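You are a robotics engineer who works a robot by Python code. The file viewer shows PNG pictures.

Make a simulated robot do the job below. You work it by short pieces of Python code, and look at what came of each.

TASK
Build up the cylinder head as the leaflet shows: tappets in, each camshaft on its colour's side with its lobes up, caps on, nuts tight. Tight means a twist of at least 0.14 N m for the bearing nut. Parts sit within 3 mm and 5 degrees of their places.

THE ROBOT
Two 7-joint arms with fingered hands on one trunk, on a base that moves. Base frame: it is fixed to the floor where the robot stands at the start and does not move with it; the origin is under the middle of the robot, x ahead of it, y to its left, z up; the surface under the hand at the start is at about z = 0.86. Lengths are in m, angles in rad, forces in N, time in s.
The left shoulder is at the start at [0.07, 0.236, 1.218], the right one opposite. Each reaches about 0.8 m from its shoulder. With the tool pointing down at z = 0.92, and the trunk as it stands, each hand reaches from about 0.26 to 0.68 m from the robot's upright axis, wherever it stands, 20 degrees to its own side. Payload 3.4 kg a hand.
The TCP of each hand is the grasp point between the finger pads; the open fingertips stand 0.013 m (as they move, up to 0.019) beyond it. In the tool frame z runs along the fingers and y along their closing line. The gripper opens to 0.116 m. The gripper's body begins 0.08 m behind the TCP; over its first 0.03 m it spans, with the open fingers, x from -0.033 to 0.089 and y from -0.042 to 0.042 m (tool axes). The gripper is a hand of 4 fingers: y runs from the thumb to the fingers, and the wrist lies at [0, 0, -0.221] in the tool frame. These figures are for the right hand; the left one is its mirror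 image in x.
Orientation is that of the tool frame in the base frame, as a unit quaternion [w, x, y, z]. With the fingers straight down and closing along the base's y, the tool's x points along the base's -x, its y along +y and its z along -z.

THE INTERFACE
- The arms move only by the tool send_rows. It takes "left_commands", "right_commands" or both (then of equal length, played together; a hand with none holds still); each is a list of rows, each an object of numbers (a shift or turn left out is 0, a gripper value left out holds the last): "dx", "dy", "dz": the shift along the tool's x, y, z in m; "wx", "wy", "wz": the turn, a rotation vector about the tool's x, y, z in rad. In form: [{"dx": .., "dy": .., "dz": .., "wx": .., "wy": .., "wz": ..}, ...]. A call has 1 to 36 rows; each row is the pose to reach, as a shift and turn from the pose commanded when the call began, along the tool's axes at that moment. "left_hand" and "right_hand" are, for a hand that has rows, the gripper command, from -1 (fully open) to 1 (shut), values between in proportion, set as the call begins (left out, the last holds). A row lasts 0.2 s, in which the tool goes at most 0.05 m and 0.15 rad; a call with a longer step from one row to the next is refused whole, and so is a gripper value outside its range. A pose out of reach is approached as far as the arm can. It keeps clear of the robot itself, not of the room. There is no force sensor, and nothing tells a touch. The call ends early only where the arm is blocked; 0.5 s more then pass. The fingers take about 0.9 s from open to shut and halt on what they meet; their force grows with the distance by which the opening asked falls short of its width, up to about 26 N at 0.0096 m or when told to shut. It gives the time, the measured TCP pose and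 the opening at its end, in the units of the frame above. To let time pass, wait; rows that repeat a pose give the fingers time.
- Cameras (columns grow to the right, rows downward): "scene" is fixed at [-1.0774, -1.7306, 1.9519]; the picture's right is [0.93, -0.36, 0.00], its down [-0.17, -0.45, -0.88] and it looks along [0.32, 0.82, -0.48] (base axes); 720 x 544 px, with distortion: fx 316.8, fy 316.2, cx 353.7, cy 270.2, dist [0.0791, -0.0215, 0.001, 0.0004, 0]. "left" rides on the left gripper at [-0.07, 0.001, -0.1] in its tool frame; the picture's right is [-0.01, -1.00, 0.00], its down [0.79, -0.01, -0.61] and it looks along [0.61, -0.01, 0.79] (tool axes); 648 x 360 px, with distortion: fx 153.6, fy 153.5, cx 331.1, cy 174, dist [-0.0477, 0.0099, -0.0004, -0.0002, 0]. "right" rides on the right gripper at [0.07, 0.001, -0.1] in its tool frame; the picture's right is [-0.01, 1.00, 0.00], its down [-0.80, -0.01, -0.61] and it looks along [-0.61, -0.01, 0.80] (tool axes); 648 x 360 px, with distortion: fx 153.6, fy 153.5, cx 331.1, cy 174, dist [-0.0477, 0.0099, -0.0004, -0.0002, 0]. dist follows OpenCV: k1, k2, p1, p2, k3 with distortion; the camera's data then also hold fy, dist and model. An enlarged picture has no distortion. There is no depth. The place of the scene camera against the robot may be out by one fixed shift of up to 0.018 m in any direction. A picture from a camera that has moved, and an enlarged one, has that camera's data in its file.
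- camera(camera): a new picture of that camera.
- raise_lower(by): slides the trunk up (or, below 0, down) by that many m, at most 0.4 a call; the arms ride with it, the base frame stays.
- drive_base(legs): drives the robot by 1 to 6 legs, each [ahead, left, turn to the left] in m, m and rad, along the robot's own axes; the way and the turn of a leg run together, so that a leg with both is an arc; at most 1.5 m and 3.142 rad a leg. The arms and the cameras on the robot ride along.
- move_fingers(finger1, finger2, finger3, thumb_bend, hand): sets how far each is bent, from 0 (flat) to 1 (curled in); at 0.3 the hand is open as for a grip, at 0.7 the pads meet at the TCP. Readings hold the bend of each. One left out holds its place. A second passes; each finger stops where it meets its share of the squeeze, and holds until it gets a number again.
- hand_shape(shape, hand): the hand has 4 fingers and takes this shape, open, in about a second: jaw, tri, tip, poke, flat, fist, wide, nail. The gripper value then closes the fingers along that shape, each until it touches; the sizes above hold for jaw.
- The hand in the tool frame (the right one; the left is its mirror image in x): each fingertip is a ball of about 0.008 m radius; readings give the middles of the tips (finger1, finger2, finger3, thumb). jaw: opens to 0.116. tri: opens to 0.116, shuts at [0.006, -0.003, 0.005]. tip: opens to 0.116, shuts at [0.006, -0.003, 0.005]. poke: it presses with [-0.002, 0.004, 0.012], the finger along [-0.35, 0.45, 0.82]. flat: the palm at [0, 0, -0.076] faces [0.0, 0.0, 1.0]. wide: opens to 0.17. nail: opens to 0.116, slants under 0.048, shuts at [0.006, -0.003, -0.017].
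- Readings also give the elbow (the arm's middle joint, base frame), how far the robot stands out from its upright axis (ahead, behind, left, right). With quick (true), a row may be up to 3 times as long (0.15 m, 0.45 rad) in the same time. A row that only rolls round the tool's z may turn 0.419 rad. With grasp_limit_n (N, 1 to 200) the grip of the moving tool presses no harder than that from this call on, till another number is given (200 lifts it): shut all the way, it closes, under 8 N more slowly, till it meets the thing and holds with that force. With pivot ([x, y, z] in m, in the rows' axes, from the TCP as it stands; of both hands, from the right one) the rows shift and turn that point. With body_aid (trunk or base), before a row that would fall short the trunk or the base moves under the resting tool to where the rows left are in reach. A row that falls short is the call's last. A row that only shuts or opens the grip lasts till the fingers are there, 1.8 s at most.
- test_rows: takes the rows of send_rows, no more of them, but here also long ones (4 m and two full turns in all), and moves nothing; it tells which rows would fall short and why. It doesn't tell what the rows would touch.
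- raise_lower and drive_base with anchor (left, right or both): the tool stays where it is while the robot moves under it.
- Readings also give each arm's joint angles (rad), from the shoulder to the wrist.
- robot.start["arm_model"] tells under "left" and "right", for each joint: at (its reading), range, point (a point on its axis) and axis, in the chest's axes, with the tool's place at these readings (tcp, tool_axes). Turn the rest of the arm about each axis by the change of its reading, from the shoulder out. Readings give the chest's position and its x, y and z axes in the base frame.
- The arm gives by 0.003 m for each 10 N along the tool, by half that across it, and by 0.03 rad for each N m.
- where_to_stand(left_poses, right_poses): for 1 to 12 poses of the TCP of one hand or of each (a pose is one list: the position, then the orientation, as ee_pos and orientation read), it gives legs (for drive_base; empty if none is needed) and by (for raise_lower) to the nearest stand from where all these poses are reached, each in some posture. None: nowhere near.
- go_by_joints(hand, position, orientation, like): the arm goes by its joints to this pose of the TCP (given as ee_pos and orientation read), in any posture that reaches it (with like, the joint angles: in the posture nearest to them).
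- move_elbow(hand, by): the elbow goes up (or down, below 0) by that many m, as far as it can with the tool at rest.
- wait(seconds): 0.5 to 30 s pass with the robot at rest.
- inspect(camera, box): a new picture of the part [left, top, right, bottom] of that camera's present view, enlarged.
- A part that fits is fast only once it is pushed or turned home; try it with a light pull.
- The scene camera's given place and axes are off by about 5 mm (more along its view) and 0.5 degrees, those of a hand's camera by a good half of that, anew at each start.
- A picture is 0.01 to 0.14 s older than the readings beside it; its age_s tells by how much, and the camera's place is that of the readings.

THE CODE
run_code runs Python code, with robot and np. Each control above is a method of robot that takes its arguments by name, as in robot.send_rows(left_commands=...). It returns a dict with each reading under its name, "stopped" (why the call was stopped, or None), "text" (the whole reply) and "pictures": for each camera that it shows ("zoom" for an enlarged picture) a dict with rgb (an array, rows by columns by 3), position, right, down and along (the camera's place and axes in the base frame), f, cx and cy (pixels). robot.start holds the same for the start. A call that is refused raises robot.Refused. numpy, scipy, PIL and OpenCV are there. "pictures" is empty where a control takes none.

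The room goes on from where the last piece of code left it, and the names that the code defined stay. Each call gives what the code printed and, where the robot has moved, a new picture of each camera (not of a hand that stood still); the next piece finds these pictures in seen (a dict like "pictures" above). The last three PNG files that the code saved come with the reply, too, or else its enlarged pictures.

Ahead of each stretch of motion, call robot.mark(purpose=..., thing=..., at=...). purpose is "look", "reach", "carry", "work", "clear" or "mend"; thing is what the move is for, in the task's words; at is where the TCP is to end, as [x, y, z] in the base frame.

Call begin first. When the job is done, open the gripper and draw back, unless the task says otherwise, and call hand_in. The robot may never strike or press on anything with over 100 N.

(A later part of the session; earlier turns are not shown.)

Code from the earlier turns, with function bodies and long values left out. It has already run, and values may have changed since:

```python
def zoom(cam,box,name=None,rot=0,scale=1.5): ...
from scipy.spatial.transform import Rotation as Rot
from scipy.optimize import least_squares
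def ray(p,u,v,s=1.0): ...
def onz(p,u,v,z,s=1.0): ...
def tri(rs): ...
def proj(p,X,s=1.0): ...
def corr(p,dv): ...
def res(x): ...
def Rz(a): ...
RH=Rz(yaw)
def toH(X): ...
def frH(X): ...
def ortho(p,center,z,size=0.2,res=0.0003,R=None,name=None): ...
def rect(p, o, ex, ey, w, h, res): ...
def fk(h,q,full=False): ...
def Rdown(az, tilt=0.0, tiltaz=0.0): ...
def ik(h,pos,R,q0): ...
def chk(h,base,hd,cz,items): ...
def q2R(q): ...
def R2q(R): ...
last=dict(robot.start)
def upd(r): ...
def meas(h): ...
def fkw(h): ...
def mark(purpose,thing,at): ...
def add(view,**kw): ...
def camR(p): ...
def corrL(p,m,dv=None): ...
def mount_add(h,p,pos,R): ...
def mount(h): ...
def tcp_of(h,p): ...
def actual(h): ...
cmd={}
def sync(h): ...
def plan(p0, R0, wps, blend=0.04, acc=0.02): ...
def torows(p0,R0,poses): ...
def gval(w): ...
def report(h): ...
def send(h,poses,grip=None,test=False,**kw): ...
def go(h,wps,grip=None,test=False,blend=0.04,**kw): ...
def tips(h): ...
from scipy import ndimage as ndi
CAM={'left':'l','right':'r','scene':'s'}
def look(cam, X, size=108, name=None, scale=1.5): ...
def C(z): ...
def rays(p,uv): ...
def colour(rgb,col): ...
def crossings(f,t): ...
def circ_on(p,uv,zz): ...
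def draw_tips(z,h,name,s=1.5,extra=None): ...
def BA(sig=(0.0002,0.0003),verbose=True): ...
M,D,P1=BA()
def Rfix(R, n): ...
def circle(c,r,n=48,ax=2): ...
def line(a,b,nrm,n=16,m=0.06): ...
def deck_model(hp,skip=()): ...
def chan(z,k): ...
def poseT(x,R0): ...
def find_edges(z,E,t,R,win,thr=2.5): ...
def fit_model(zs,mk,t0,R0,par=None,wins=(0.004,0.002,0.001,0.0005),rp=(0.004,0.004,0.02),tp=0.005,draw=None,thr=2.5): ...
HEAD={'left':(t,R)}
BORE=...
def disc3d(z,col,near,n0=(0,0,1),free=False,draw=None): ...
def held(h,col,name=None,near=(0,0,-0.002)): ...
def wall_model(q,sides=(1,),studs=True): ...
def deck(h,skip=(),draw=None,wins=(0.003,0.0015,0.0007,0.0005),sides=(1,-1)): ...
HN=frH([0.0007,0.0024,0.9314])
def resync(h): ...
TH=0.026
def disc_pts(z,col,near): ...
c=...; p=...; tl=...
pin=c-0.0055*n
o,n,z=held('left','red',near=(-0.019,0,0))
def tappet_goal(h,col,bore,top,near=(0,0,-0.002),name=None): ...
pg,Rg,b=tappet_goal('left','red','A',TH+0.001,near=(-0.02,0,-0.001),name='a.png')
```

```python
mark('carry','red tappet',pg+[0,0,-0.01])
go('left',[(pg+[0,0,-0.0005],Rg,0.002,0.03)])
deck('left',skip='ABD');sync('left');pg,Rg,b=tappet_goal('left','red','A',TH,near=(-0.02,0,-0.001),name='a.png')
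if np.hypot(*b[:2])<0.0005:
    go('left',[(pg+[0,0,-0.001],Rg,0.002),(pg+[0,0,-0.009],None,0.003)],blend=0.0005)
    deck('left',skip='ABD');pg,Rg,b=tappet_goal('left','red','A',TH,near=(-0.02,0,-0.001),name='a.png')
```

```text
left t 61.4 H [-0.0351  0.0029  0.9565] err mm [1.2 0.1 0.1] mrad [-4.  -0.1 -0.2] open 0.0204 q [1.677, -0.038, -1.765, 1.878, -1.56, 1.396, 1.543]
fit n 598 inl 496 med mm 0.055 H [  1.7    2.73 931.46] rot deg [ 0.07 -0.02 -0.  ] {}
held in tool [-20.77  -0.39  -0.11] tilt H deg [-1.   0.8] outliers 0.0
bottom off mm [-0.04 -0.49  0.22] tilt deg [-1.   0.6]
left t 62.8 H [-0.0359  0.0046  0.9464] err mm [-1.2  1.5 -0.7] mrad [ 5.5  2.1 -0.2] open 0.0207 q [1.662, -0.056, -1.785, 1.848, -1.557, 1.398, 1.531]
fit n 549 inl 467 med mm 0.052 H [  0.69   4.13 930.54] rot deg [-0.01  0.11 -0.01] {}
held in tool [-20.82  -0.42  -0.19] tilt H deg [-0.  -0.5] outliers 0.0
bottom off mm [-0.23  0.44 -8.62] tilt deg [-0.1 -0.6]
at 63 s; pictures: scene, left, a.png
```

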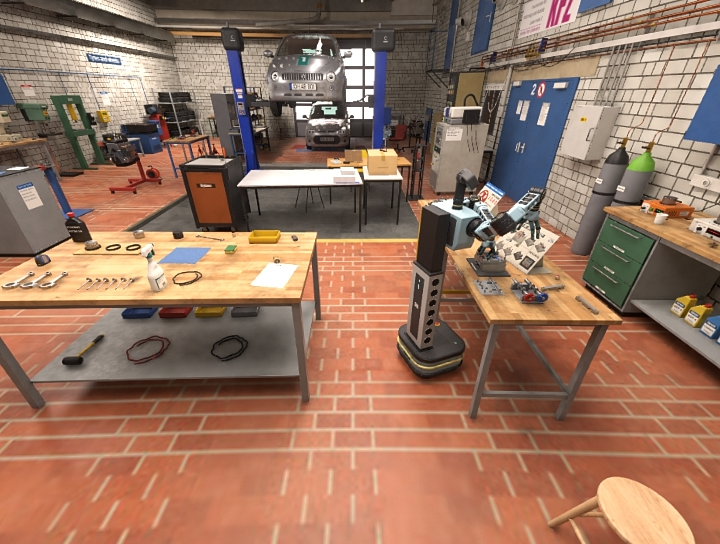

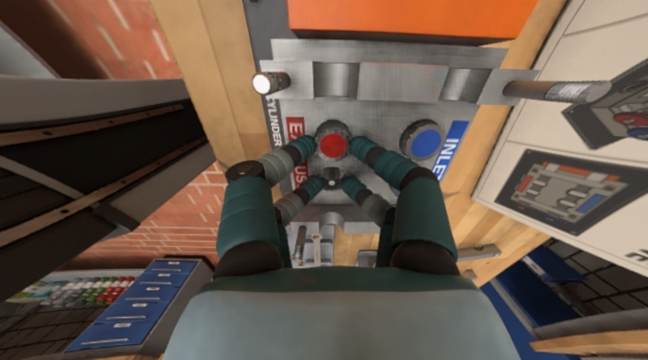

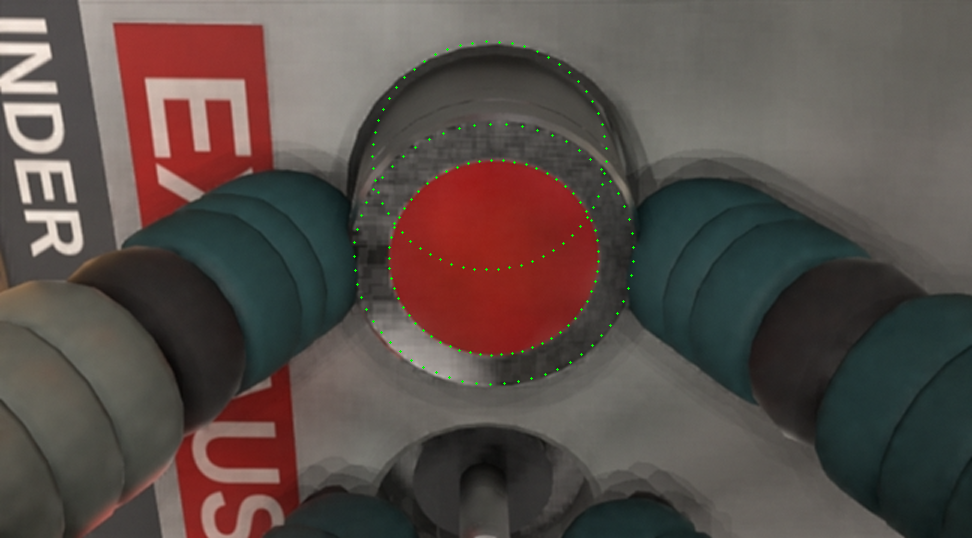

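```python
def send2(pl,pr,gl=None,gr=None,test=False,**kw):
    n=max(len(pl),len(pr));pl=pl+[pl[-1]]*(n-len(pl));pr=pr+[pr[-1]]*(n-len(pr))
    a={'left_commands':torows(*cmd['left'],pl),'right_commands':torows(*cmd['right'],pr)}
    if test: print(n,robot.test_rows(**a)['text'][:700]);return
    if gl is not None:a['left_hand']=gl
    if gr is not None:a['right_hand']=gr
    r=upd(robot.send_rows(**a,**kw));cmd['left']=pl[-1];cmd['right']=pr[-1]
    for h in('left','right'): mount_add(h,robot.camera(camera=h)['pictures'][h],*meas(h));report(h)
    return r
p,R=resync('left');sync('right')
pl=plan(p,R,[(p+[0,0,0.003],None,0.0015),(p+[0,0,0.10],None,0.035),(frH([-0.10,0.30,1.10]),Rdown(-90))],0.04)
Rr2=Rdown(-90,12,-90);r2=frH([0.3755,-0.156,0.888]);g2=r2-[0,0,0.006]-Rr2@[0.019,0,0.005]
pr=plan(*cmd['right'],[(g2+RH@[-0.02,-0.07,0.16],Rr2),(g2+RH@[0,-0.006,0.04],None,0.03)],0.06)
send2(pl,pr+plan(*pr[-1],[(g2,None)]),test=True)
```

```text
19 right hand would fall short: row 14, 15, 16, 17, 18, 19 (row 14: joint 1, 2 at its end (1 is at the shoulder); short by 0.015 m and 0.0 rad; another posture of the arm reaches the last pose; with body_aid the robot looks for a place from which the rows are in reach)
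left fingertips at the last pose, as now bent (base frame): [[0.51, 0.099, 1.093], [0.501, 0.062, 1.094], [0.529, 0.051, 1.094], [0.546, 0.085, 1.093]]
right fingertips at the last pose, as now bent (base frame): [[0.738, -0.498, 0.884], [0.752, -0.464, 0.892], [0.875, -0.511, 0.892], [0.861, -0.546, 0.884]]
at 63 s; pictures: scene
```

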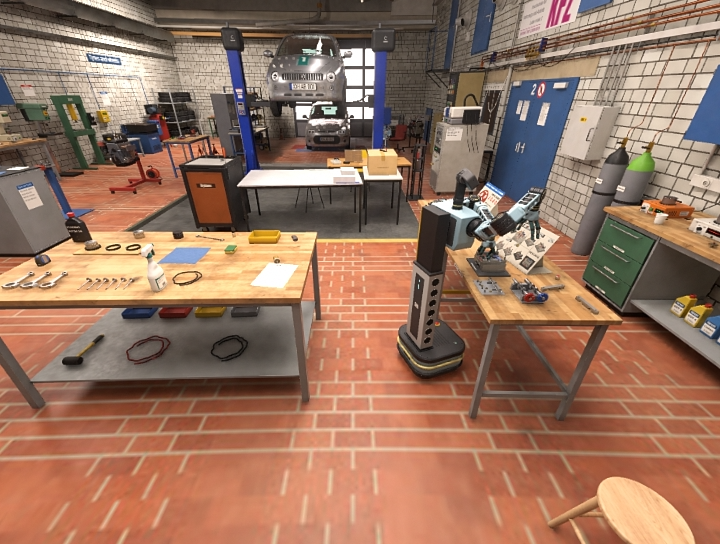

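```python
def test(h,wps,blend=0.05):
    ps=plan(*cmd[h],wps,blend);t=robot.test_rows(**{h+'_commands':torows(*cmd[h],ps[-36:])})['text'].split('\n')[0];print(len(ps),t[:330]);return 'every row' in t
pre=g2+RH@[0,-0.006,0.04]
for mid in([0.12,-0.27,1.08],[0.2,-0.25,1.10],[0.1,-0.35,1.05],[0.25,-0.4,1.05],[0.1,-0.15,1.10]):
    print(mid,end=' ');test('right',[(frH(mid),Rdown(-110)),(g2+RH@[-0.02,-0.05,0.09],Rr2),(pre,None),(g2,None)])
def chestT(): return np.array(last['chest position']),np.array(last['chest axes']).T
def ikw(h,p,R,q0):
    c,A=chestT();return ik(h,A.T@(p-c),A.T@R,np.array(q0,float))
q,e=ikw('right',g2+RH@[-0.02,-0.04,0.10],Rr2,[1.2,0.7,-1.3,0.9,-1.7,1.4,0.3]);print(q,e)
c,A=chestT();q0=np.array(last['right_joint angles'])
for f in np.linspace(0,1,8):
    p_,T,pts=fk('right',q0+f*(q-q0),True);print(np.round(toH(A@p_+c),3),'wrist',np.round(toH(A@pts[5]+c),3),'elbow',np.round(toH(A@pts[3]+c),3))
```

```text
[0.12, -0.27, 1.08] 17 every row is in reach
[0.2, -0.25, 1.1] 16 right hand would fall short: row 14, 15, 16 (row 14: joint 1, 2 at its end (1 is at the shoulder); short by 0.042 m and 0.0 rad; another posture of the arm reaches the last pose; with body_aid the robot looks for a place from which the rows are in reach)
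[0.1, -0.35, 1.05] 18 every row is in reach
[0.25, -0.4, 1.05] 17 every row is in reach
[0.1, -0.15, 1.1] 18 right hand would fall short: row 16, 17, 18 (row 16: joint 1, 2 at its end (1 is at the shoulder); short by 0.043 m and 0.0 rad; another posture of the arm reaches the last pose; with body_aid the robot looks for a place from which the rows are in reach)
[ 1.3511  0.8734 -1.198   0.9669 -1.6123  1.5688  0.4335] 5.765739541054726e-07
[ 0.025 -0.27   1.235] wrist [ 0.025 -0.271  1.457] elbow [-0.199 -0.452  1.358]
[ 0.085 -0.284  1.232] wrist [ 0.072 -0.328  1.448] elbow [-0.163 -0.471  1.317]
[ 0.146 -0.293  1.21 ] wrist [ 0.127 -0.368  1.418] elbow [-0.122 -0.476  1.279]
[ 0.204 -0.291  1.173] wrist [ 0.185 -0.385  1.373] elbow [-0.079 -0.468  1.245]
[ 0.255 -0.274  1.125] wrist [ 0.242 -0.374  1.322] elbow [-0.035 -0.447  1.218]
[ 0.297 -0.246  1.073] wrist [ 0.291 -0.34   1.274] elbow [ 0.005 -0.415  1.199]
[ 0.33  -0.212  1.026] wrist [ 0.33  -0.287  1.234] elbow [ 0.041 -0.373  1.189]
[ 0.356 -0.178  0.991] wrist [ 0.356 -0.225  1.207] elbow [ 0.068 -0.324  1.188]
at 63 s; pictures: scene
```

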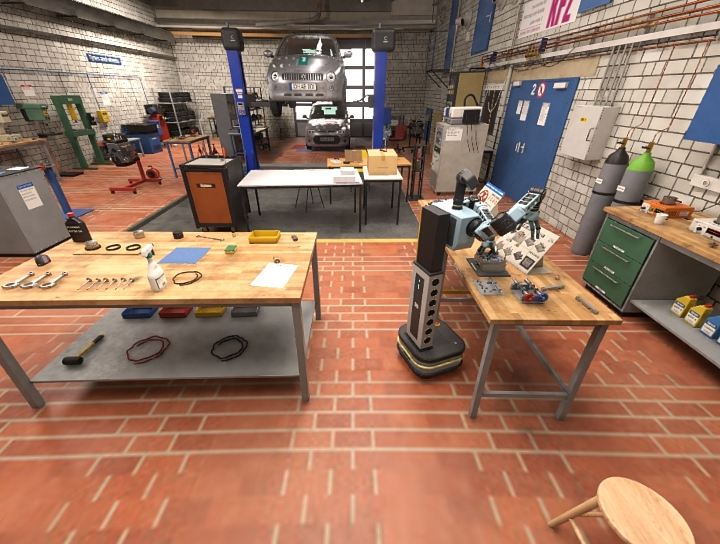

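```python
wp=[(frH([0.18,-0.33,1.05]),Rdown(-110)),(g2+RH@[-0.02,-0.04,0.09],Rr2),(pre,None,0.03)]
if test('right',wp+[(g2,None)]):
    mark('reach','red tappet',pre)
    pr=plan(*cmd['right'],wp,0.06);send2(pl,pr,gl=gval(0.05),gr=gval(0.046));tips('right')
    o,n,z=held('right','red',near=(0.012,0,0.04));pos,R=actual('right');print(toH(pos+R@o))
    zf=look('right',pos+[0,0,-0.01],180);draw_tips(zf,'right','a.png')
    z=look('scene',frH([0.0,0.0,0.94]),40,'b.png',1.0)
```

```text
17 every row is in reach
left t 67.3 H [-0.0999  0.3006  1.097 ] err mm [ 0.1  0.6 -3. ] mrad [-7.  -4.3 -1.6] open 0.0498 q [1.817, 1.203, -1.445, 2.351, -1.253, 1.749, 0.813]
right t 67.3 H [ 0.3721 -0.1432  0.9303] err mm [-3.4  1.3 -0.6] mrad [-1.7  1.2 -0.2] open 0.0466 q [1.126, 0.604, -0.717, 0.754, -2.049, 1.599, 0.337]
[[ 18.3  31.2   5.1]
 [-18.5  30.7   5.2]
 [-19.  -30.5   4.5]
 [ 18.5 -30.3   3.6]] [0.54, 0.54, 0.54, 0.54] 0.0466
held in tool [ 62.71   9.52 -97.8 ] tilt H deg [25.  14.7] outliers 0.0
[ 0.3626 -0.2247  1.0131]
at 67 s; pictures: scene, right, left, a.png, b.png
```

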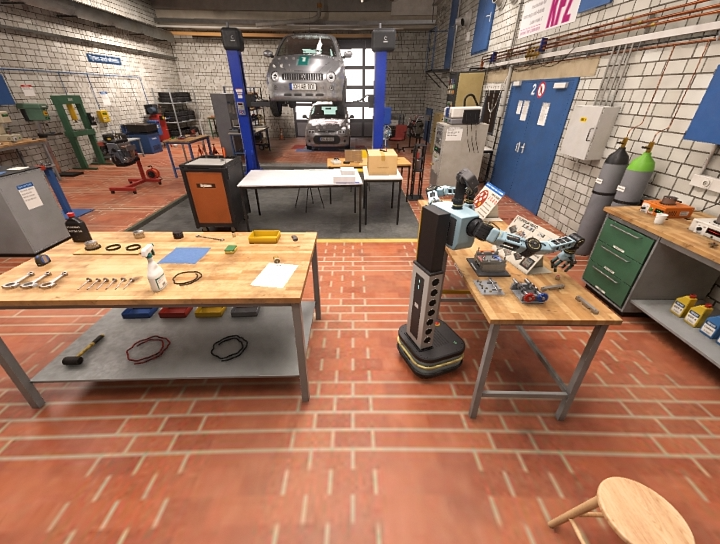

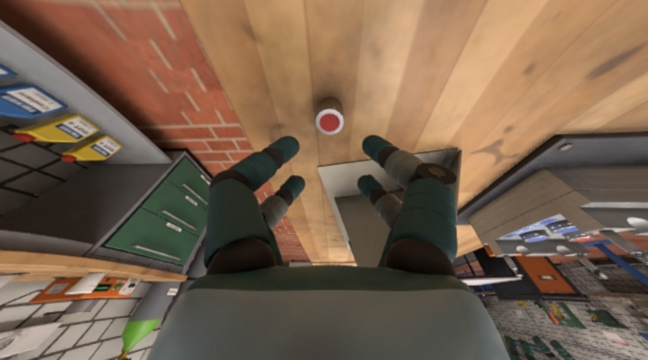

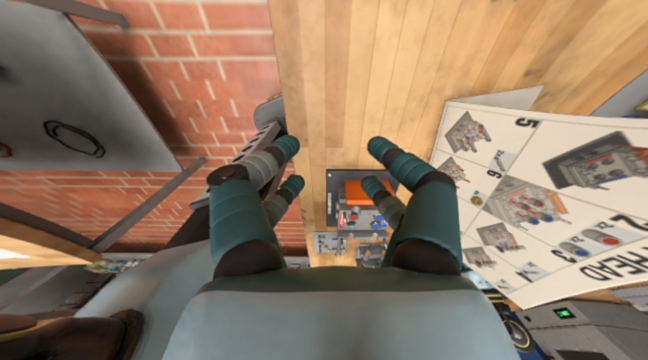

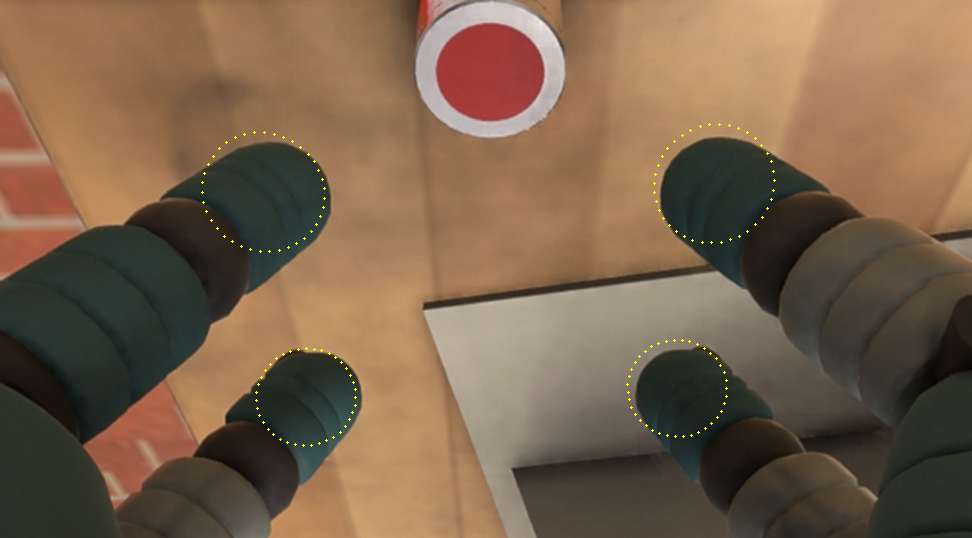

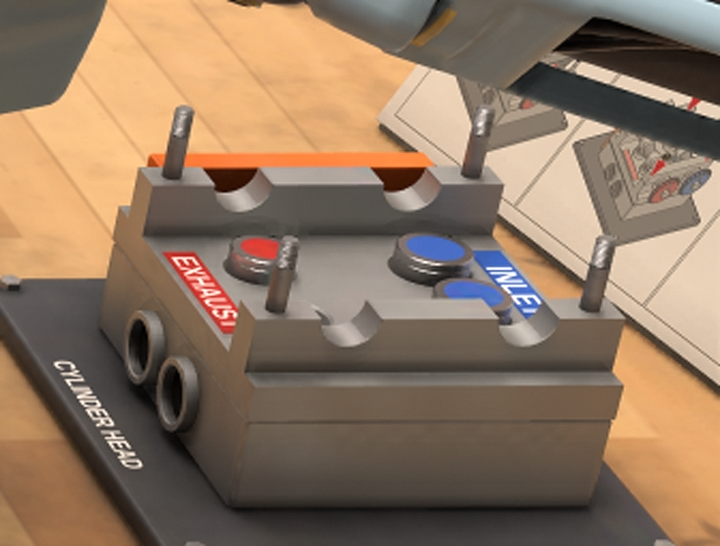

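```python
pos,R=sync('right');o,n,z=held('right','red',near=R.T@(r2-pos));c=pos+R@o;print(toH(c))
g2=c-[0,0,0.0055]-Rr2@[0.0185,0.0005,0.005]
if np.linalg.norm(c-r2)<0.006:
    mark('reach','red tappet',g2)
    go('right',[(g2+RH@[0,-0.002,0.012],Rr2,0.015),(g2,None,0.008)],blend=0.005)
    o,n,z=held('right','red',near=(0.019,0,0));pos,R=actual('right');pin=o-0.0055*(R.T@n);print('pinch point in tool',pin*1000)
    if abs(pin[0]-0.0185)<0.002 and abs(pin[1])<0.003 and abs(pin[2]-0.005)<0.002:
        send('right',[cmd['right']],grip=gval(0.0195));tips('right')
        o,n,z=held('right','red','a.png',near=(0.019,0,0))
```

```text
held in tool [20.68  0.35 43.79] tilt H deg [0.3 0.3] outliers 0.0
[ 0.3717 -0.1544  0.8832]
at 67 s; pictures: 643_zoom.png
```

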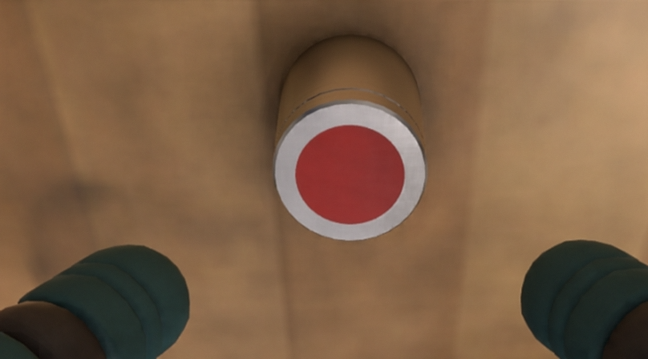

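```python
def tip_edges(z,h,tipsT):
    pos,R=tcp_of(h,z);p=C(z);a=ndi.gaussian_filter(z['rgb'].astype(float),(0.8,0.8,0));f=a[...,1]-a[...,0];out=[]
    for t in tipsT:
        X=pos+R@t;u=proj(p,X)[0];back=proj(p,X+R@np.array([0,np.sign(t[1])*0.7,-0.7])*0.005)[0];a0=np.arctan2(*(u-back)[::-1])
        rp=0.0072*p['f']/((X-p['position'])@p['along']);pts=[]
        for th in a0+np.radians(np.linspace(-65,65,25)):
            s=np.arange(0.5*rp,1.5*rp,0.25);q=u+s[:,None]*[np.cos(th),np.sin(th)];v=ndi.map_coordinates(f,[q[:,1],q[:,0]],order=1,mode='nearest');g=v[:-4]-v[4:];j=np.argmax(g)
            if g[j]>3: pts.append(q[j+2])
        out.append(np.array(pts))
    return out
def fit_tips(z,h,opening=None,apply=False):
    T=np.array(last[h+'_fingertips']);w=last[h+'_opening'] if opening is None else opening
    T=np.stack([np.sign(T[:,0])*0.019,np.sign(T[:,1])*(w/2+0.008),np.full(4,0.0047)],1)
    E=tip_edges(z,h,T);pos,R=tcp_of(h,z);p=C(z)
    def f(x):
        r=[]
        for t,e in zip(T,E):
            if len(e): r.append(np.linalg.norm(np.cross(pos+R@(t+x[:3])-p['position'],rays(p,e)),axis=1)-x[3])
        return np.concatenate(r)
    s=least_squares(f,[0,0,0,0.0072],loss='cauchy',f_scale=0.0002,x_scale=0.001);print('tips seen off by (tool mm)',s.x[:3]*1000,'radius',s.x[3]*1000,'med',np.median(np.abs(s.fun))*1000,len(s.fun))
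    if apply: M[CAM[h]][:3]-=camR(z).T@(R@s.x[:3])
    return s.x
print(M)
fit_tips(zf,'right')
zl=look('left',actual('left')[0]+[0,0,-0.01],180);fit_tips(zl,'left');print(last['left_opening'],last['left_fingertips'])
```

```text
{'s': array([ 0.0043,  0.0146,  0.0019, -0.0071, -0.0016,  0.0033]), 'l': array([-0.001 , -0.0015, -0.001 , -0.0046,  0.0042, -0.0045]), 'r': array([ 0.001 , -0.0002,  0.0034,  0.0022,  0.0006,  0.0031])}
tips seen off by (tool mm) [-3.5123  1.2059  3.4808] radius 7.630473669359009 med 0.07785377609491892 100
tips seen off by (tool mm) [ 0.4642 -1.089   0.3116] radius 7.52101544395289 med 0.09038387197516122 100
0.0498 [[-0.0194, 0.0329, 0.0029], [0.0192, 0.0324, 0.0048], [0.0189, -0.0332, 0.0046], [-0.0184, -0.0325, 0.0055]]
at 67 s; pictures: 646_zoom.png
```

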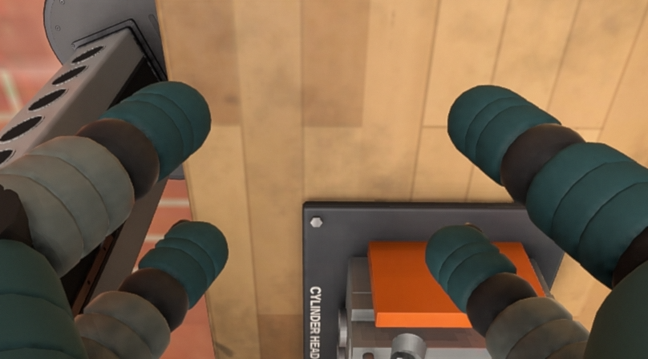

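```python
fit_tips(zf,'right',apply=True);fit_tips(zl,'left',apply=True);print(M)
pos,R=sync('right');o,n,z=held('right','red',near=R.T@(r2-pos));c=pos+R@o;print(toH(c))
g2=c-[0,0,0.0055]-Rr2@[0.019,0.0,0.005]
if np.linalg.norm(c-r2)<0.007:
    mark('reach','red tappet',g2)
    go('right',[(g2+RH@[0,-0.002,0.012],Rr2,0.015),(g2,None,0.008)],blend=0.005)
    o,n,z=held('right','red',near=(0.019,0,0));pos,R=actual('right');pin=o-0.0055*(R.T@n);print('pinch point in tool',pin*1000)
    if abs(pin[0]-0.019)<0.002 and abs(pin[1])<0.003 and abs(pin[2]-0.005)<0.002:
        send('right',[cmd['right']],grip=gval(0.0195));tips('right')
        o,n,z=held('right','red','a.png',near=(0.019,0,0))
```

```text
tips seen off by (tool mm) [-3.5123  1.2059  3.4808] radius 7.630473669359009 med 0.07785377609491892 100
tips seen off by (tool mm) [ 0.4642 -1.089   0.3116] radius 7.52101544395289 med 0.09038387197516122 100
{'s': array([ 0.0043,  0.0146,  0.0019, -0.0071, -0.0016,  0.0033]), 'l': array([-0.0021, -0.0017, -0.0015, -0.0046,  0.0042, -0.0045]), 'r': array([-0.0003, -0.0008, -0.0015,  0.0022,  0.0006,  0.0031])}
held in tool [24.13 -0.91 40.42] tilt H deg [0.2 0.1] outliers 0.0
[ 0.3729 -0.1584  0.8858]
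right t 68.8 H [ 0.3744 -0.1415  0.892 ] err mm [ 1.5 -0.6  2.9] mrad [-1.3  1.9 -1.6] open 0.0466 q [1.105, 0.553, -0.737, 0.634, -2.054, 1.503, 0.278]
held in tool [17.59  0.67 -0.12] tilt H deg [0.1 0.2] outliers 0.0
pinch point in tool [18.741   0.6716  5.2568]
right t 70.1 H [ 0.3746 -0.1414  0.892 ] err mm [ 1.7 -0.5  2.9] mrad [-1.5  2.2 -1.9] open 0.0214 q [1.105, 0.553, -0.737, 0.635, -2.054, 1.501, 0.278]
[[ 18.9  18.2   4.4]
 [-19.    7.5   0.7]
 [-19.1  -7.3   0.6]
 [ 18.8 -17.8   3.4]] [0.63, 0.72, 0.72, 0.62] 0.0214
held in tool [16.8   0.55 -0.51] tilt H deg [-0.3  1.3] outliers 0.0
at 70 s; pictures: scene, right, a.png
```

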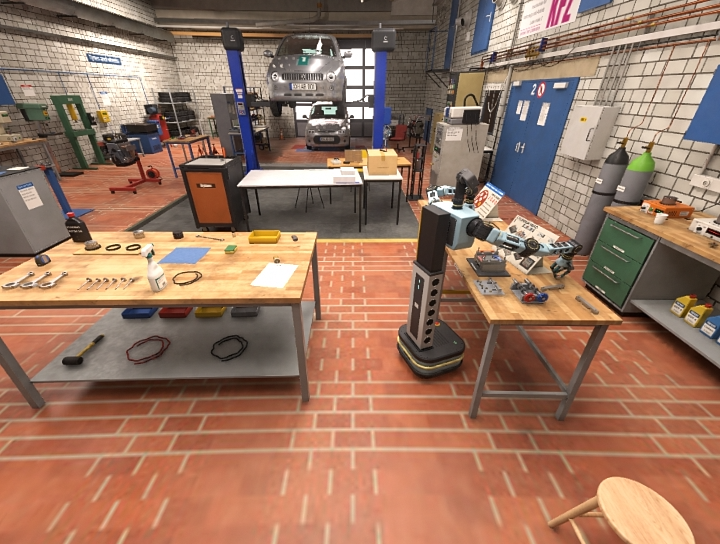

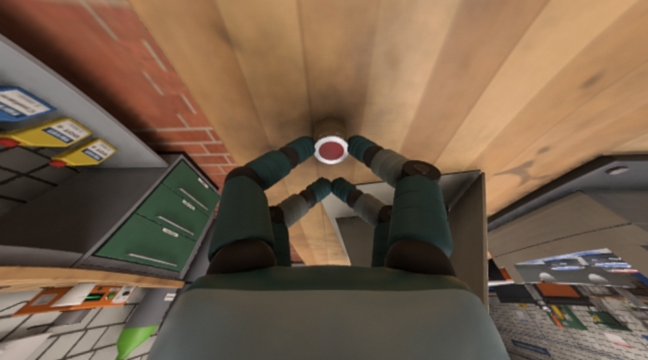

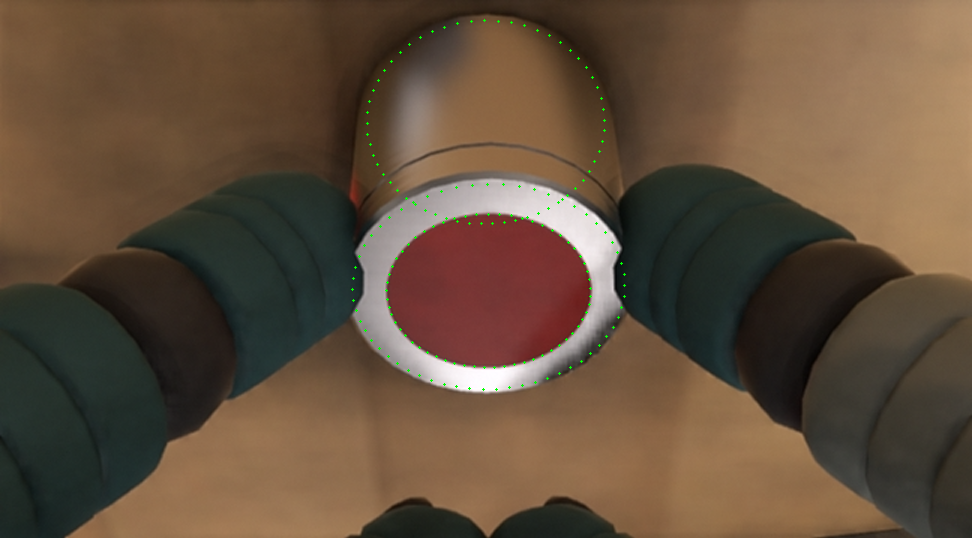

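```python
R2=[('boreC',[-.036,0.0,.95],Rdown(-90,12,-90)),('bluepick',[.126,-.37,.912],Rdown(-90,32,180)),('blueput',[.036,-.019,.955],Rdown(-90,18,0)),('redpick',[.054,-.37,.912],Rdown(-90,32,0)),('redput',[-.036,-.019,.955],Rdown(-90,18,180)),
('c1',[.279,-.279,.877],Rdown(13)),('capL',[0,.062,.97],Rdown(0)),('capR',[0,-.062,.97],Rdown(0))]
def chk(h,base,hd,cz,items,q0):
    Rb=RH@Rz(np.radians(hd));b=frH([base[0],base[1],cz]);q0=np.array(q0,float)
    for nm,p,R in items:
        q,e=ik(h,Rb.T@(frH(p)-b),Rb.T@R,q0)
        el=fk(h,q,True)[2][3]
        print(f'{nm:8s} err {e*1000:5.1f}',np.round(q,2),'elbowH',np.round(toH(Rb@el+b),2))
for base in((-.42,-.10),(-.41,-.05)):
    print(base);chk('right',base,21.1,1.22,R2,[1.1,0.6,-1.3,1.5,-1.7,1.5,1.0])
```

```text
(-0.42, -0.1)
boreC    err   0.0 [ 1.1   0.63 -1.26  2.06 -1.93  1.55  1.71] elbowH [-0.02 -0.35  1.12]
bluepick err   0.0 [ 1.03  1.76 -1.51  2.2  -2.35  0.83  1.18] elbowH [-0.19 -0.56  1.23]
blueput  err   0.0 [ 1.24  0.48 -1.28  1.45 -1.57  1.75  1.32] elbowH [-0.01 -0.3   1.15]
redpick  err   0.0 [ 1.03  1.29 -1.28  1.48 -1.4   1.81  0.55] elbowH [-0.09 -0.5   1.18]
redput   err   0.0 [ 1.16  0.49 -1.39  2.15 -2.19  1.85  1.89] elbowH [-0.02 -0.31  1.12]
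c1       err   0.0 [ 1.26  0.67 -1.35  0.65 -1.74  1.4  -1.46] elbowH [-0.01 -0.35  1.16]
capL     err   0.0 [ 1.37  0.27 -1.42  1.57 -1.77  1.66  0.07] elbowH [-0.01 -0.24  1.17]
capR     err   0.0 [ 1.29  0.72 -1.36  2.01 -1.75  1.68  0.05] elbowH [-0.01 -0.37  1.16]
(-0.41, -0.05)
boreC    err   0.0 [ 1.05  0.82 -1.24  2.23 -1.91  1.52  1.69] elbowH [-0.03 -0.35  1.13]
bluepick err   0.0 [ 1.07  1.89 -1.59  2.17 -2.27  0.69  1.04] elbowH [-0.22 -0.51  1.25]
blueput  err   0.0 [ 1.2   0.67 -1.26  1.65 -1.54  1.74  1.34] elbowH [-0.   -0.3   1.15]
redpick  err   0.0 [ 1.02  1.4  -1.31  1.47 -1.4   1.79  0.43] elbowH [-0.1  -0.47  1.19]
redput   err   0.0 [ 1.1   0.67 -1.37  2.33 -2.2   1.86  1.9 ] elbowH [-0.01 -0.31  1.12]
c1       err   0.0 [ 1.22  0.82 -1.33  0.78 -1.72  1.39 -1.49] elbowH [-0.01 -0.34  1.16]
capL     err   0.0 [ 1.34  0.45 -1.41  1.8  -1.76  1.67  0.12] elbowH [ 0.01 -0.24  1.17]
capR     err   0.0 [ 1.24  0.91 -1.32  2.17 -1.74  1.67  0.02] elbowH [-0.02 -0.37  1.17]
at 70 s; pictures: none, as the robot has not moved
```

```python
p,R=cmd['right'];oT=o.copy();Rg=Rfix(R,n)
tgt=HN+RH@(BORE['C']+[0,0,0.044])-Rg@oT
mark('carry','red tappet',tgt+[0,0,-0.026])
go('right',[(p+[0,0,0.02],None,0.015),(p+RH@[-0.06,-0.02,0.11],Rg)],blend=0.02)
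def drive(dH,turn=0.0):
    hd=last['robot x, y, heading'][2];d=Rz(-hd)@RH@np.array([dH[0],dH[1],0.])
    r=upd(robot.drive_base(legs=[[float(d[0]),float(d[1]),float(turn)]]));x,y,hd=last['robot x, y, heading'];print('base H',toH([x,y,0]),hd)
    sync('left');sync('right');return r
x,y,_=last['robot x, y, heading'];drive(np.array([-0.42,-0.10])-toH([x,y,0])[:2])
o,n,z=held('right','red',near=oT);Rg=Rfix(cmd['right'][1],n);tgt=HN+RH@(BORE['C']+[0,0,0.044])-Rg@o
wp=[(np.r_[tgt[:2],1.04]+RH@[0.08,-0.10,0],Rg),(np.r_[tgt[:2],1.04],None),(tgt,None,0.02)]
if test('right',wp,0.035):
    go('right',wp,blend=0.035)
    HEAD['right']=(HN.copy(),RH.copy());deck('right',skip='ABD',draw='b.png',wins=(0.005,0.003,0.0015,0.0007,0.0005));sync('right');pg,Rg,b=tappet_goal('right','red','C',TH+0.002,near=o,name='a.png')
```

```text
right t 71.9 H [ 0.3151 -0.1614  1.0016] err mm [ 2.2 -0.5  2.5] mrad [-3.  -1.9  3.7] open 0.0213 q [0.967, 0.853, -0.578, 1.295, -1.906, 1.796, 0.574]
base H [-0.4177 -0.0991  0.    ] 0.002
held in tool [16.52  0.44  0.75] tilt H deg [-0.   2.3] outliers 0.0
13 every row is in reach
right t 77.2 H [-0.0355 -0.0021  0.9805] err mm [-0.6  0.7 -0.1] mrad [-1.3 -2.5 -1.8] open 0.0212 q [0.979, 0.628, -1.058, 2.136, -1.946, 1.655, 1.682]
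fit n 772 inl 654 med mm 0.064 H [ -1.52  -0.29 931.13] rot deg [ 0.12  0.07 -0.02] {}
held in tool [15.4   0.66  1.17] tilt H deg [-0.5  7.2] outliers 0.0
bottom off mm [ 1.55  1.4  18.33] tilt deg [-0.6  7.3]
at 77 s; pictures: scene, right, left, b.png, a.png
```

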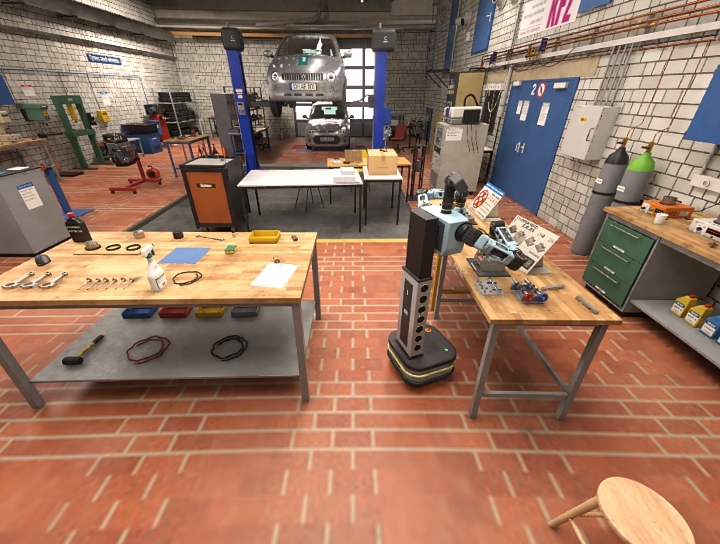

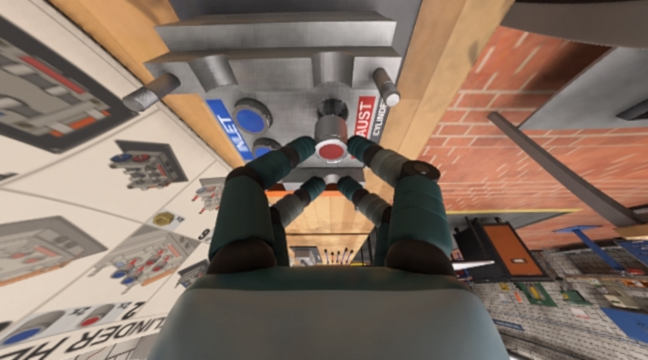

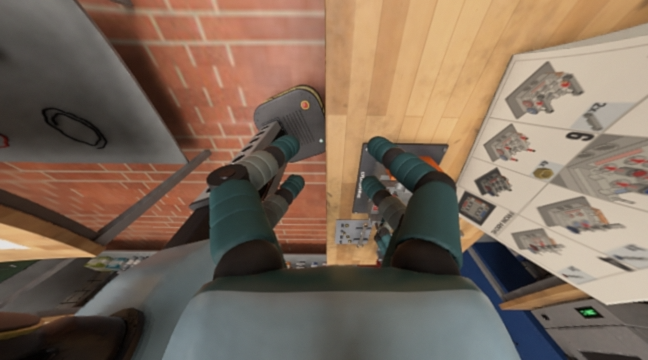

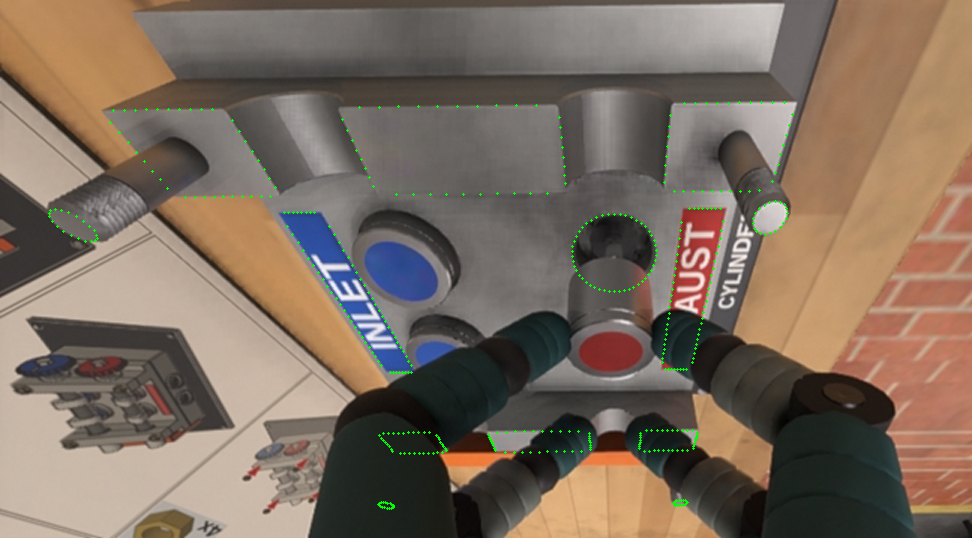

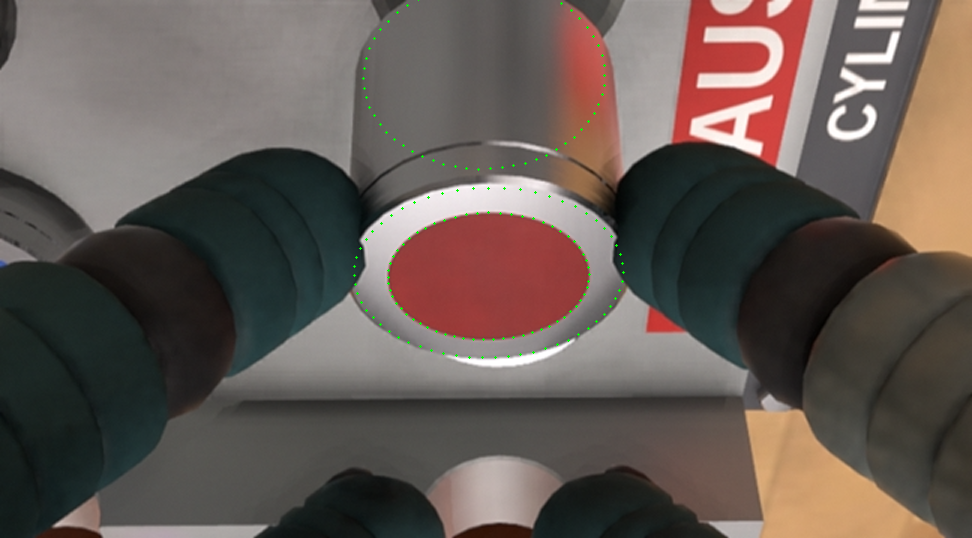

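```python
go('right',[(pg+[0,0,0.004],Rg,0.008),(pg+[0,0,-0.0005],None,0.005)],blend=0.003)
deck('right',skip='ABD');sync('right');pg,Rg,b=tappet_goal('right','red','C',TH,near=(0.015,0.0005,0.001),name='a.png')
if np.hypot(*b[:2])<0.0007 and b[2]>0.0005:
    go('right',[(pg,Rg,0.002),(pg+[0,0,-0.009],None,0.003)],blend=0.0005)
    deck('right',skip='ABD');pg,Rg,b=tappet_goal('right','red','C',TH,near=(0.015,0.0005,0.001),name='a.png')
```

```text
right t 79.5 H [-0.0342 -0.0079  0.9642] err mm [ 2.5 -0.3 -1.4] mrad [4.  1.4 0.1] open 0.0201 q [0.859, 0.754, -1.018, 2.21, -1.977, 1.475, 1.618]
fit n 775 inl 614 med mm 0.065 H [ -0.02  -0.58 929.99] rot deg [-0.03  0.08  0.  ] {}
held in tool [15.17  0.57  1.73] tilt H deg [0.1 4.1] outliers 0.0
bottom off mm [ 1.12 -1.46  0.8 ] tilt deg [-0.1  4.2]
at 80 s; pictures: scene, right, a.png
```

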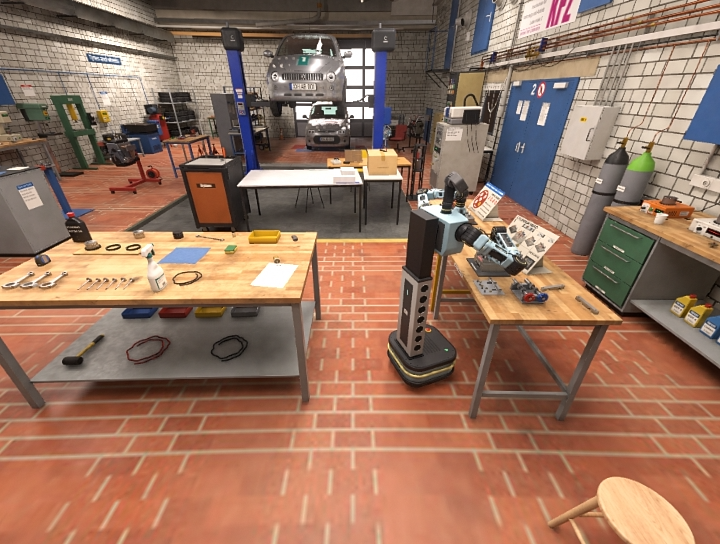

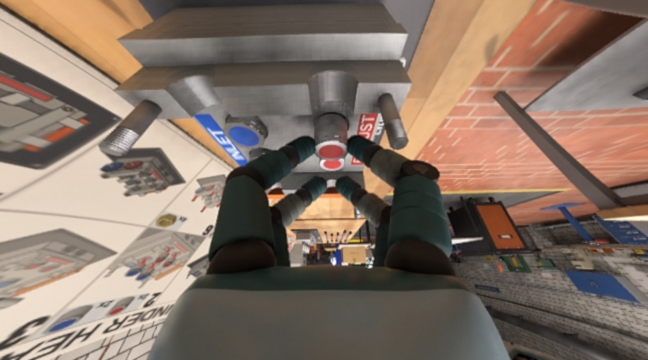

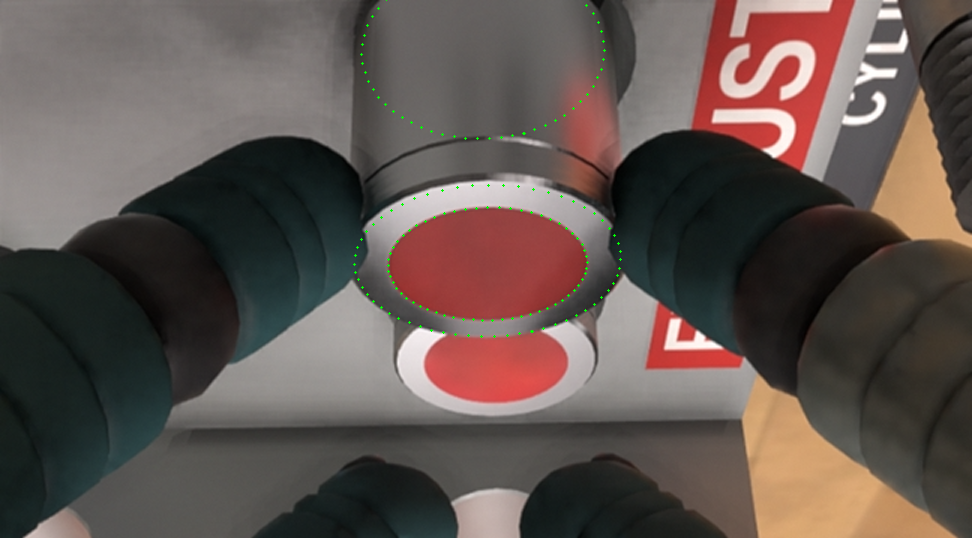

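```python
pos,R=cmd['right'];o,n,z=held('right','red',near=(0.015,0.0005,0.001))
pinw=pg+Rg@o-[0,0,0.004];dR=Rot.from_rotvec(RH@[np.radians(1.8),0,0]).as_matrix()
pg2=pinw+dR@(pg-pinw)+RH@[-0.0002,0,0.0008];Rg2=dR@Rg
send('right',[(0.5*(pos+pg2)+[0,0,0.0003],Rot.from_matrix([R,Rg2]).mean().as_matrix()),(pg2,Rg2)])
deck('right',skip='ABD',wins=(0.003,0.001,0.0005));sync('right');pg,Rg,b=tappet_goal('right','red','C',TH,near=(0.015,0.0005,0.002),name='a.png')
if np.hypot(b[0],b[1]-0.0002)<0.0007:
    pos,R=cmd['right'];d=-RH@np.r_[b[0],b[1]-0.0003,0]
    send('right',[(pos+d+[0,0,-k],R) for k in(0.001,0.004,0.008,0.0105)])
    deck('right',skip='ABD');pg,Rg,b=tappet_goal('right','red','C',TH,near=(0.015,0.0005,0.001),name='a.png')
```

```text
held in tool [15.17  0.57  1.74] tilt H deg [0.1 4.1] outliers 0.0
right t 80.6 H [-0.036  -0.011   0.9682] err mm [-0.5 -1.7  2.5] mrad [-0.2 -1.3  0.9] open 0.0202 q [0.787, 0.836, -0.972, 2.262, -1.976, 1.347, 1.58]
fit n 810 inl 633 med mm 0.066 H [ -0.67  -1.87 931.71] rot deg [ 0.05 -0.13  0.09] {}
held in tool [15.34  0.69  2.47] tilt H deg [0.3 1.9] outliers 0.0
bottom off mm [-0.28 -1.16  0.99] tilt deg [0.3 2. ]
at 81 s; pictures: scene, right, a.png
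```

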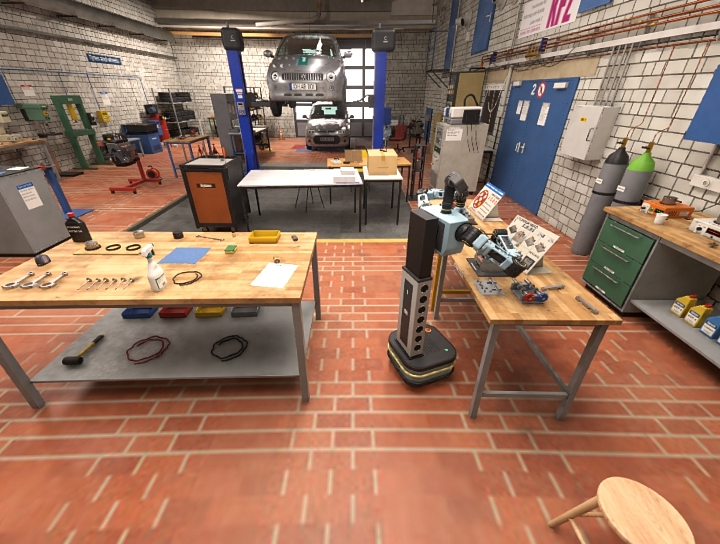

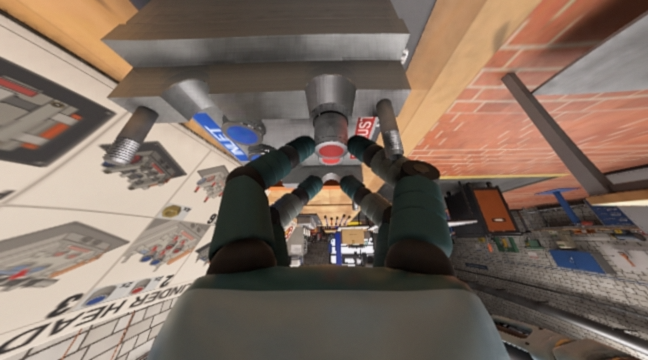

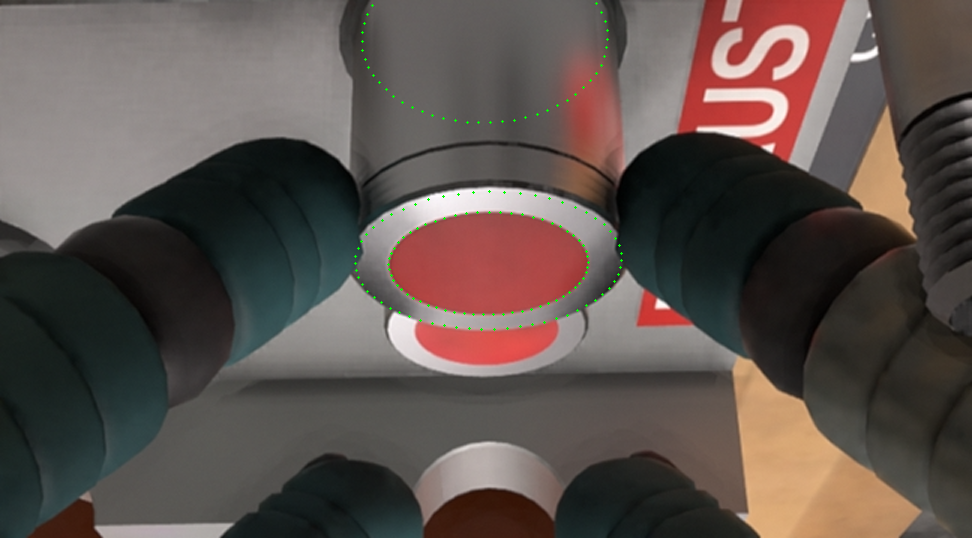

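```python
pos,R=cmd['right'];d=RH@[0.0003,0.0019,0]
send('right',[(pos+d+[0,0,-k],R) for k in(0.0,0.002,0.005)])
deck('right',skip='ABD',wins=(0.003,0.001,0.0005));pg,Rg,b=tappet_goal('right','red','C',TH,near=(0.015,0.0005,0.002),name='a.png')
if b[2]<-0.003 and np.hypot(*b[:2])<0.0009:
    pos,R=cmd['right']
    send('right',[(pos+[0,0,-k],R) for k in(0.002,0.005,0.007)])
    deck('right',skip='ABD',wins=(0.003,0.001,0.0005));pg,Rg,b=tappet_goal('right','red','C',TH,near=(0.015,0.0005,0.002),name='a.png')
```

```text
right t 81.8 H [-0.0351 -0.0082  0.9641] err mm [0.6 0.8 0.9] mrad [-1.4  1.8 -1.8] open 0.0203 q [0.784, 0.827, -0.981, 2.251, -1.986, 1.344, 1.576]
fit n 795 inl 620 med mm 0.073 H [  0.05  -0.34 931.61] rot deg [-0.03  0.09 -0.15] {}
held in tool [15.37  0.55  0.52] tilt H deg [1.1 0. ] outliers 0.0
bottom off mm [-0.23 -0.17 -1.32] tilt deg [1.  0.1]
at 82 s; pictures: scene, right, a.png
```

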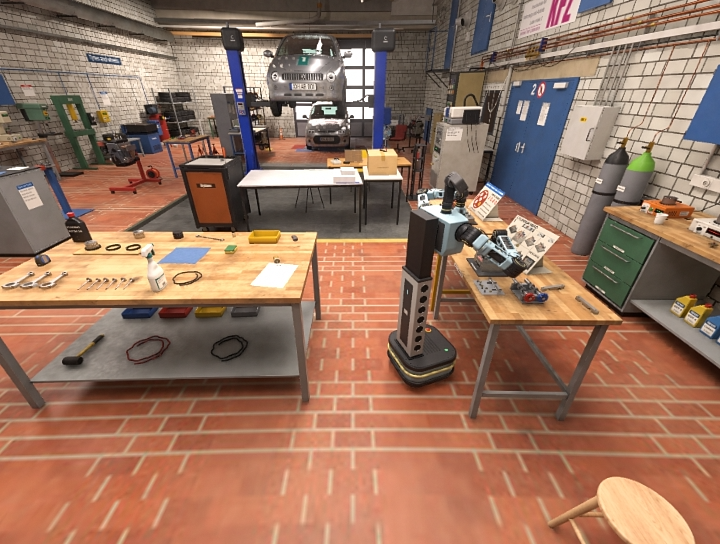

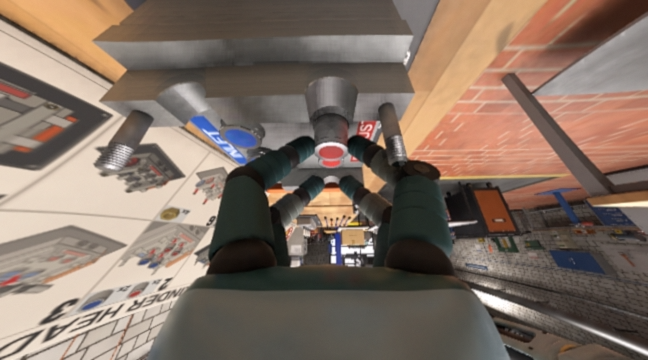

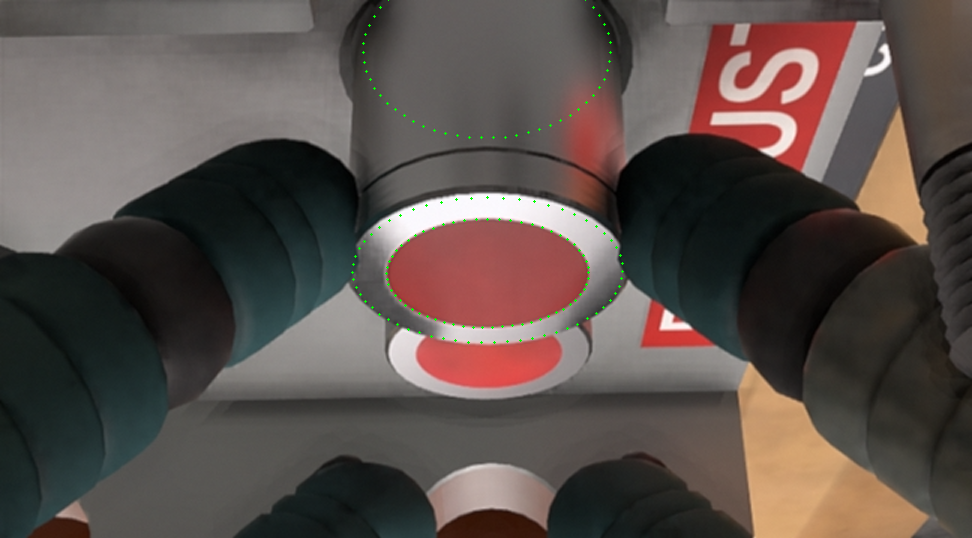

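```python
pos,R=cmd['right'];d=RH@[0.0,0.0,0]
send('right',[(pos+d+[0,0,-k],R) for k in(0.0015,0.003)])
deck('right',skip='ABD',wins=(0.003,0.001,0.0005));pg,Rg,b=tappet_goal('right','red','C',TH,near=(0.015,0.0005,0.001),name='a.png')
if b[2]<-0.003 and np.hypot(*b[:2])<0.0009:
    pos,R=cmd['right']
    send('right',[(pos+[0,0,-k],R) for k in(0.002,0.004,0.005)])
    deck('right',skip='ABD',wins=(0.003,0.001,0.0005));pg,Rg,b=tappet_goal('right','red','C',TH,near=(0.015,0.0005,0.002),name='a.png')
```

```text
right t 82.9 H [-0.0357 -0.0082  0.9618] err mm [0.  0.9 1.6] mrad [-3.8  1.8  0.1] open 0.021 q [0.778, 0.829, -0.984, 2.25, -1.991, 1.34, 1.574]
fit n 801 inl 611 med mm 0.076 H [ -0.41   0.   931.92] rot deg [-0.05  0.02  0.11] {}
held in tool [15.2   0.29 -1.51] tilt H deg [ 1.5 -2.9] outliers 0.0
bottom off mm [-0.26  0.07 -2.09] tilt deg [ 1.3 -2.8]
at 83 s; pictures: scene, a.png
```

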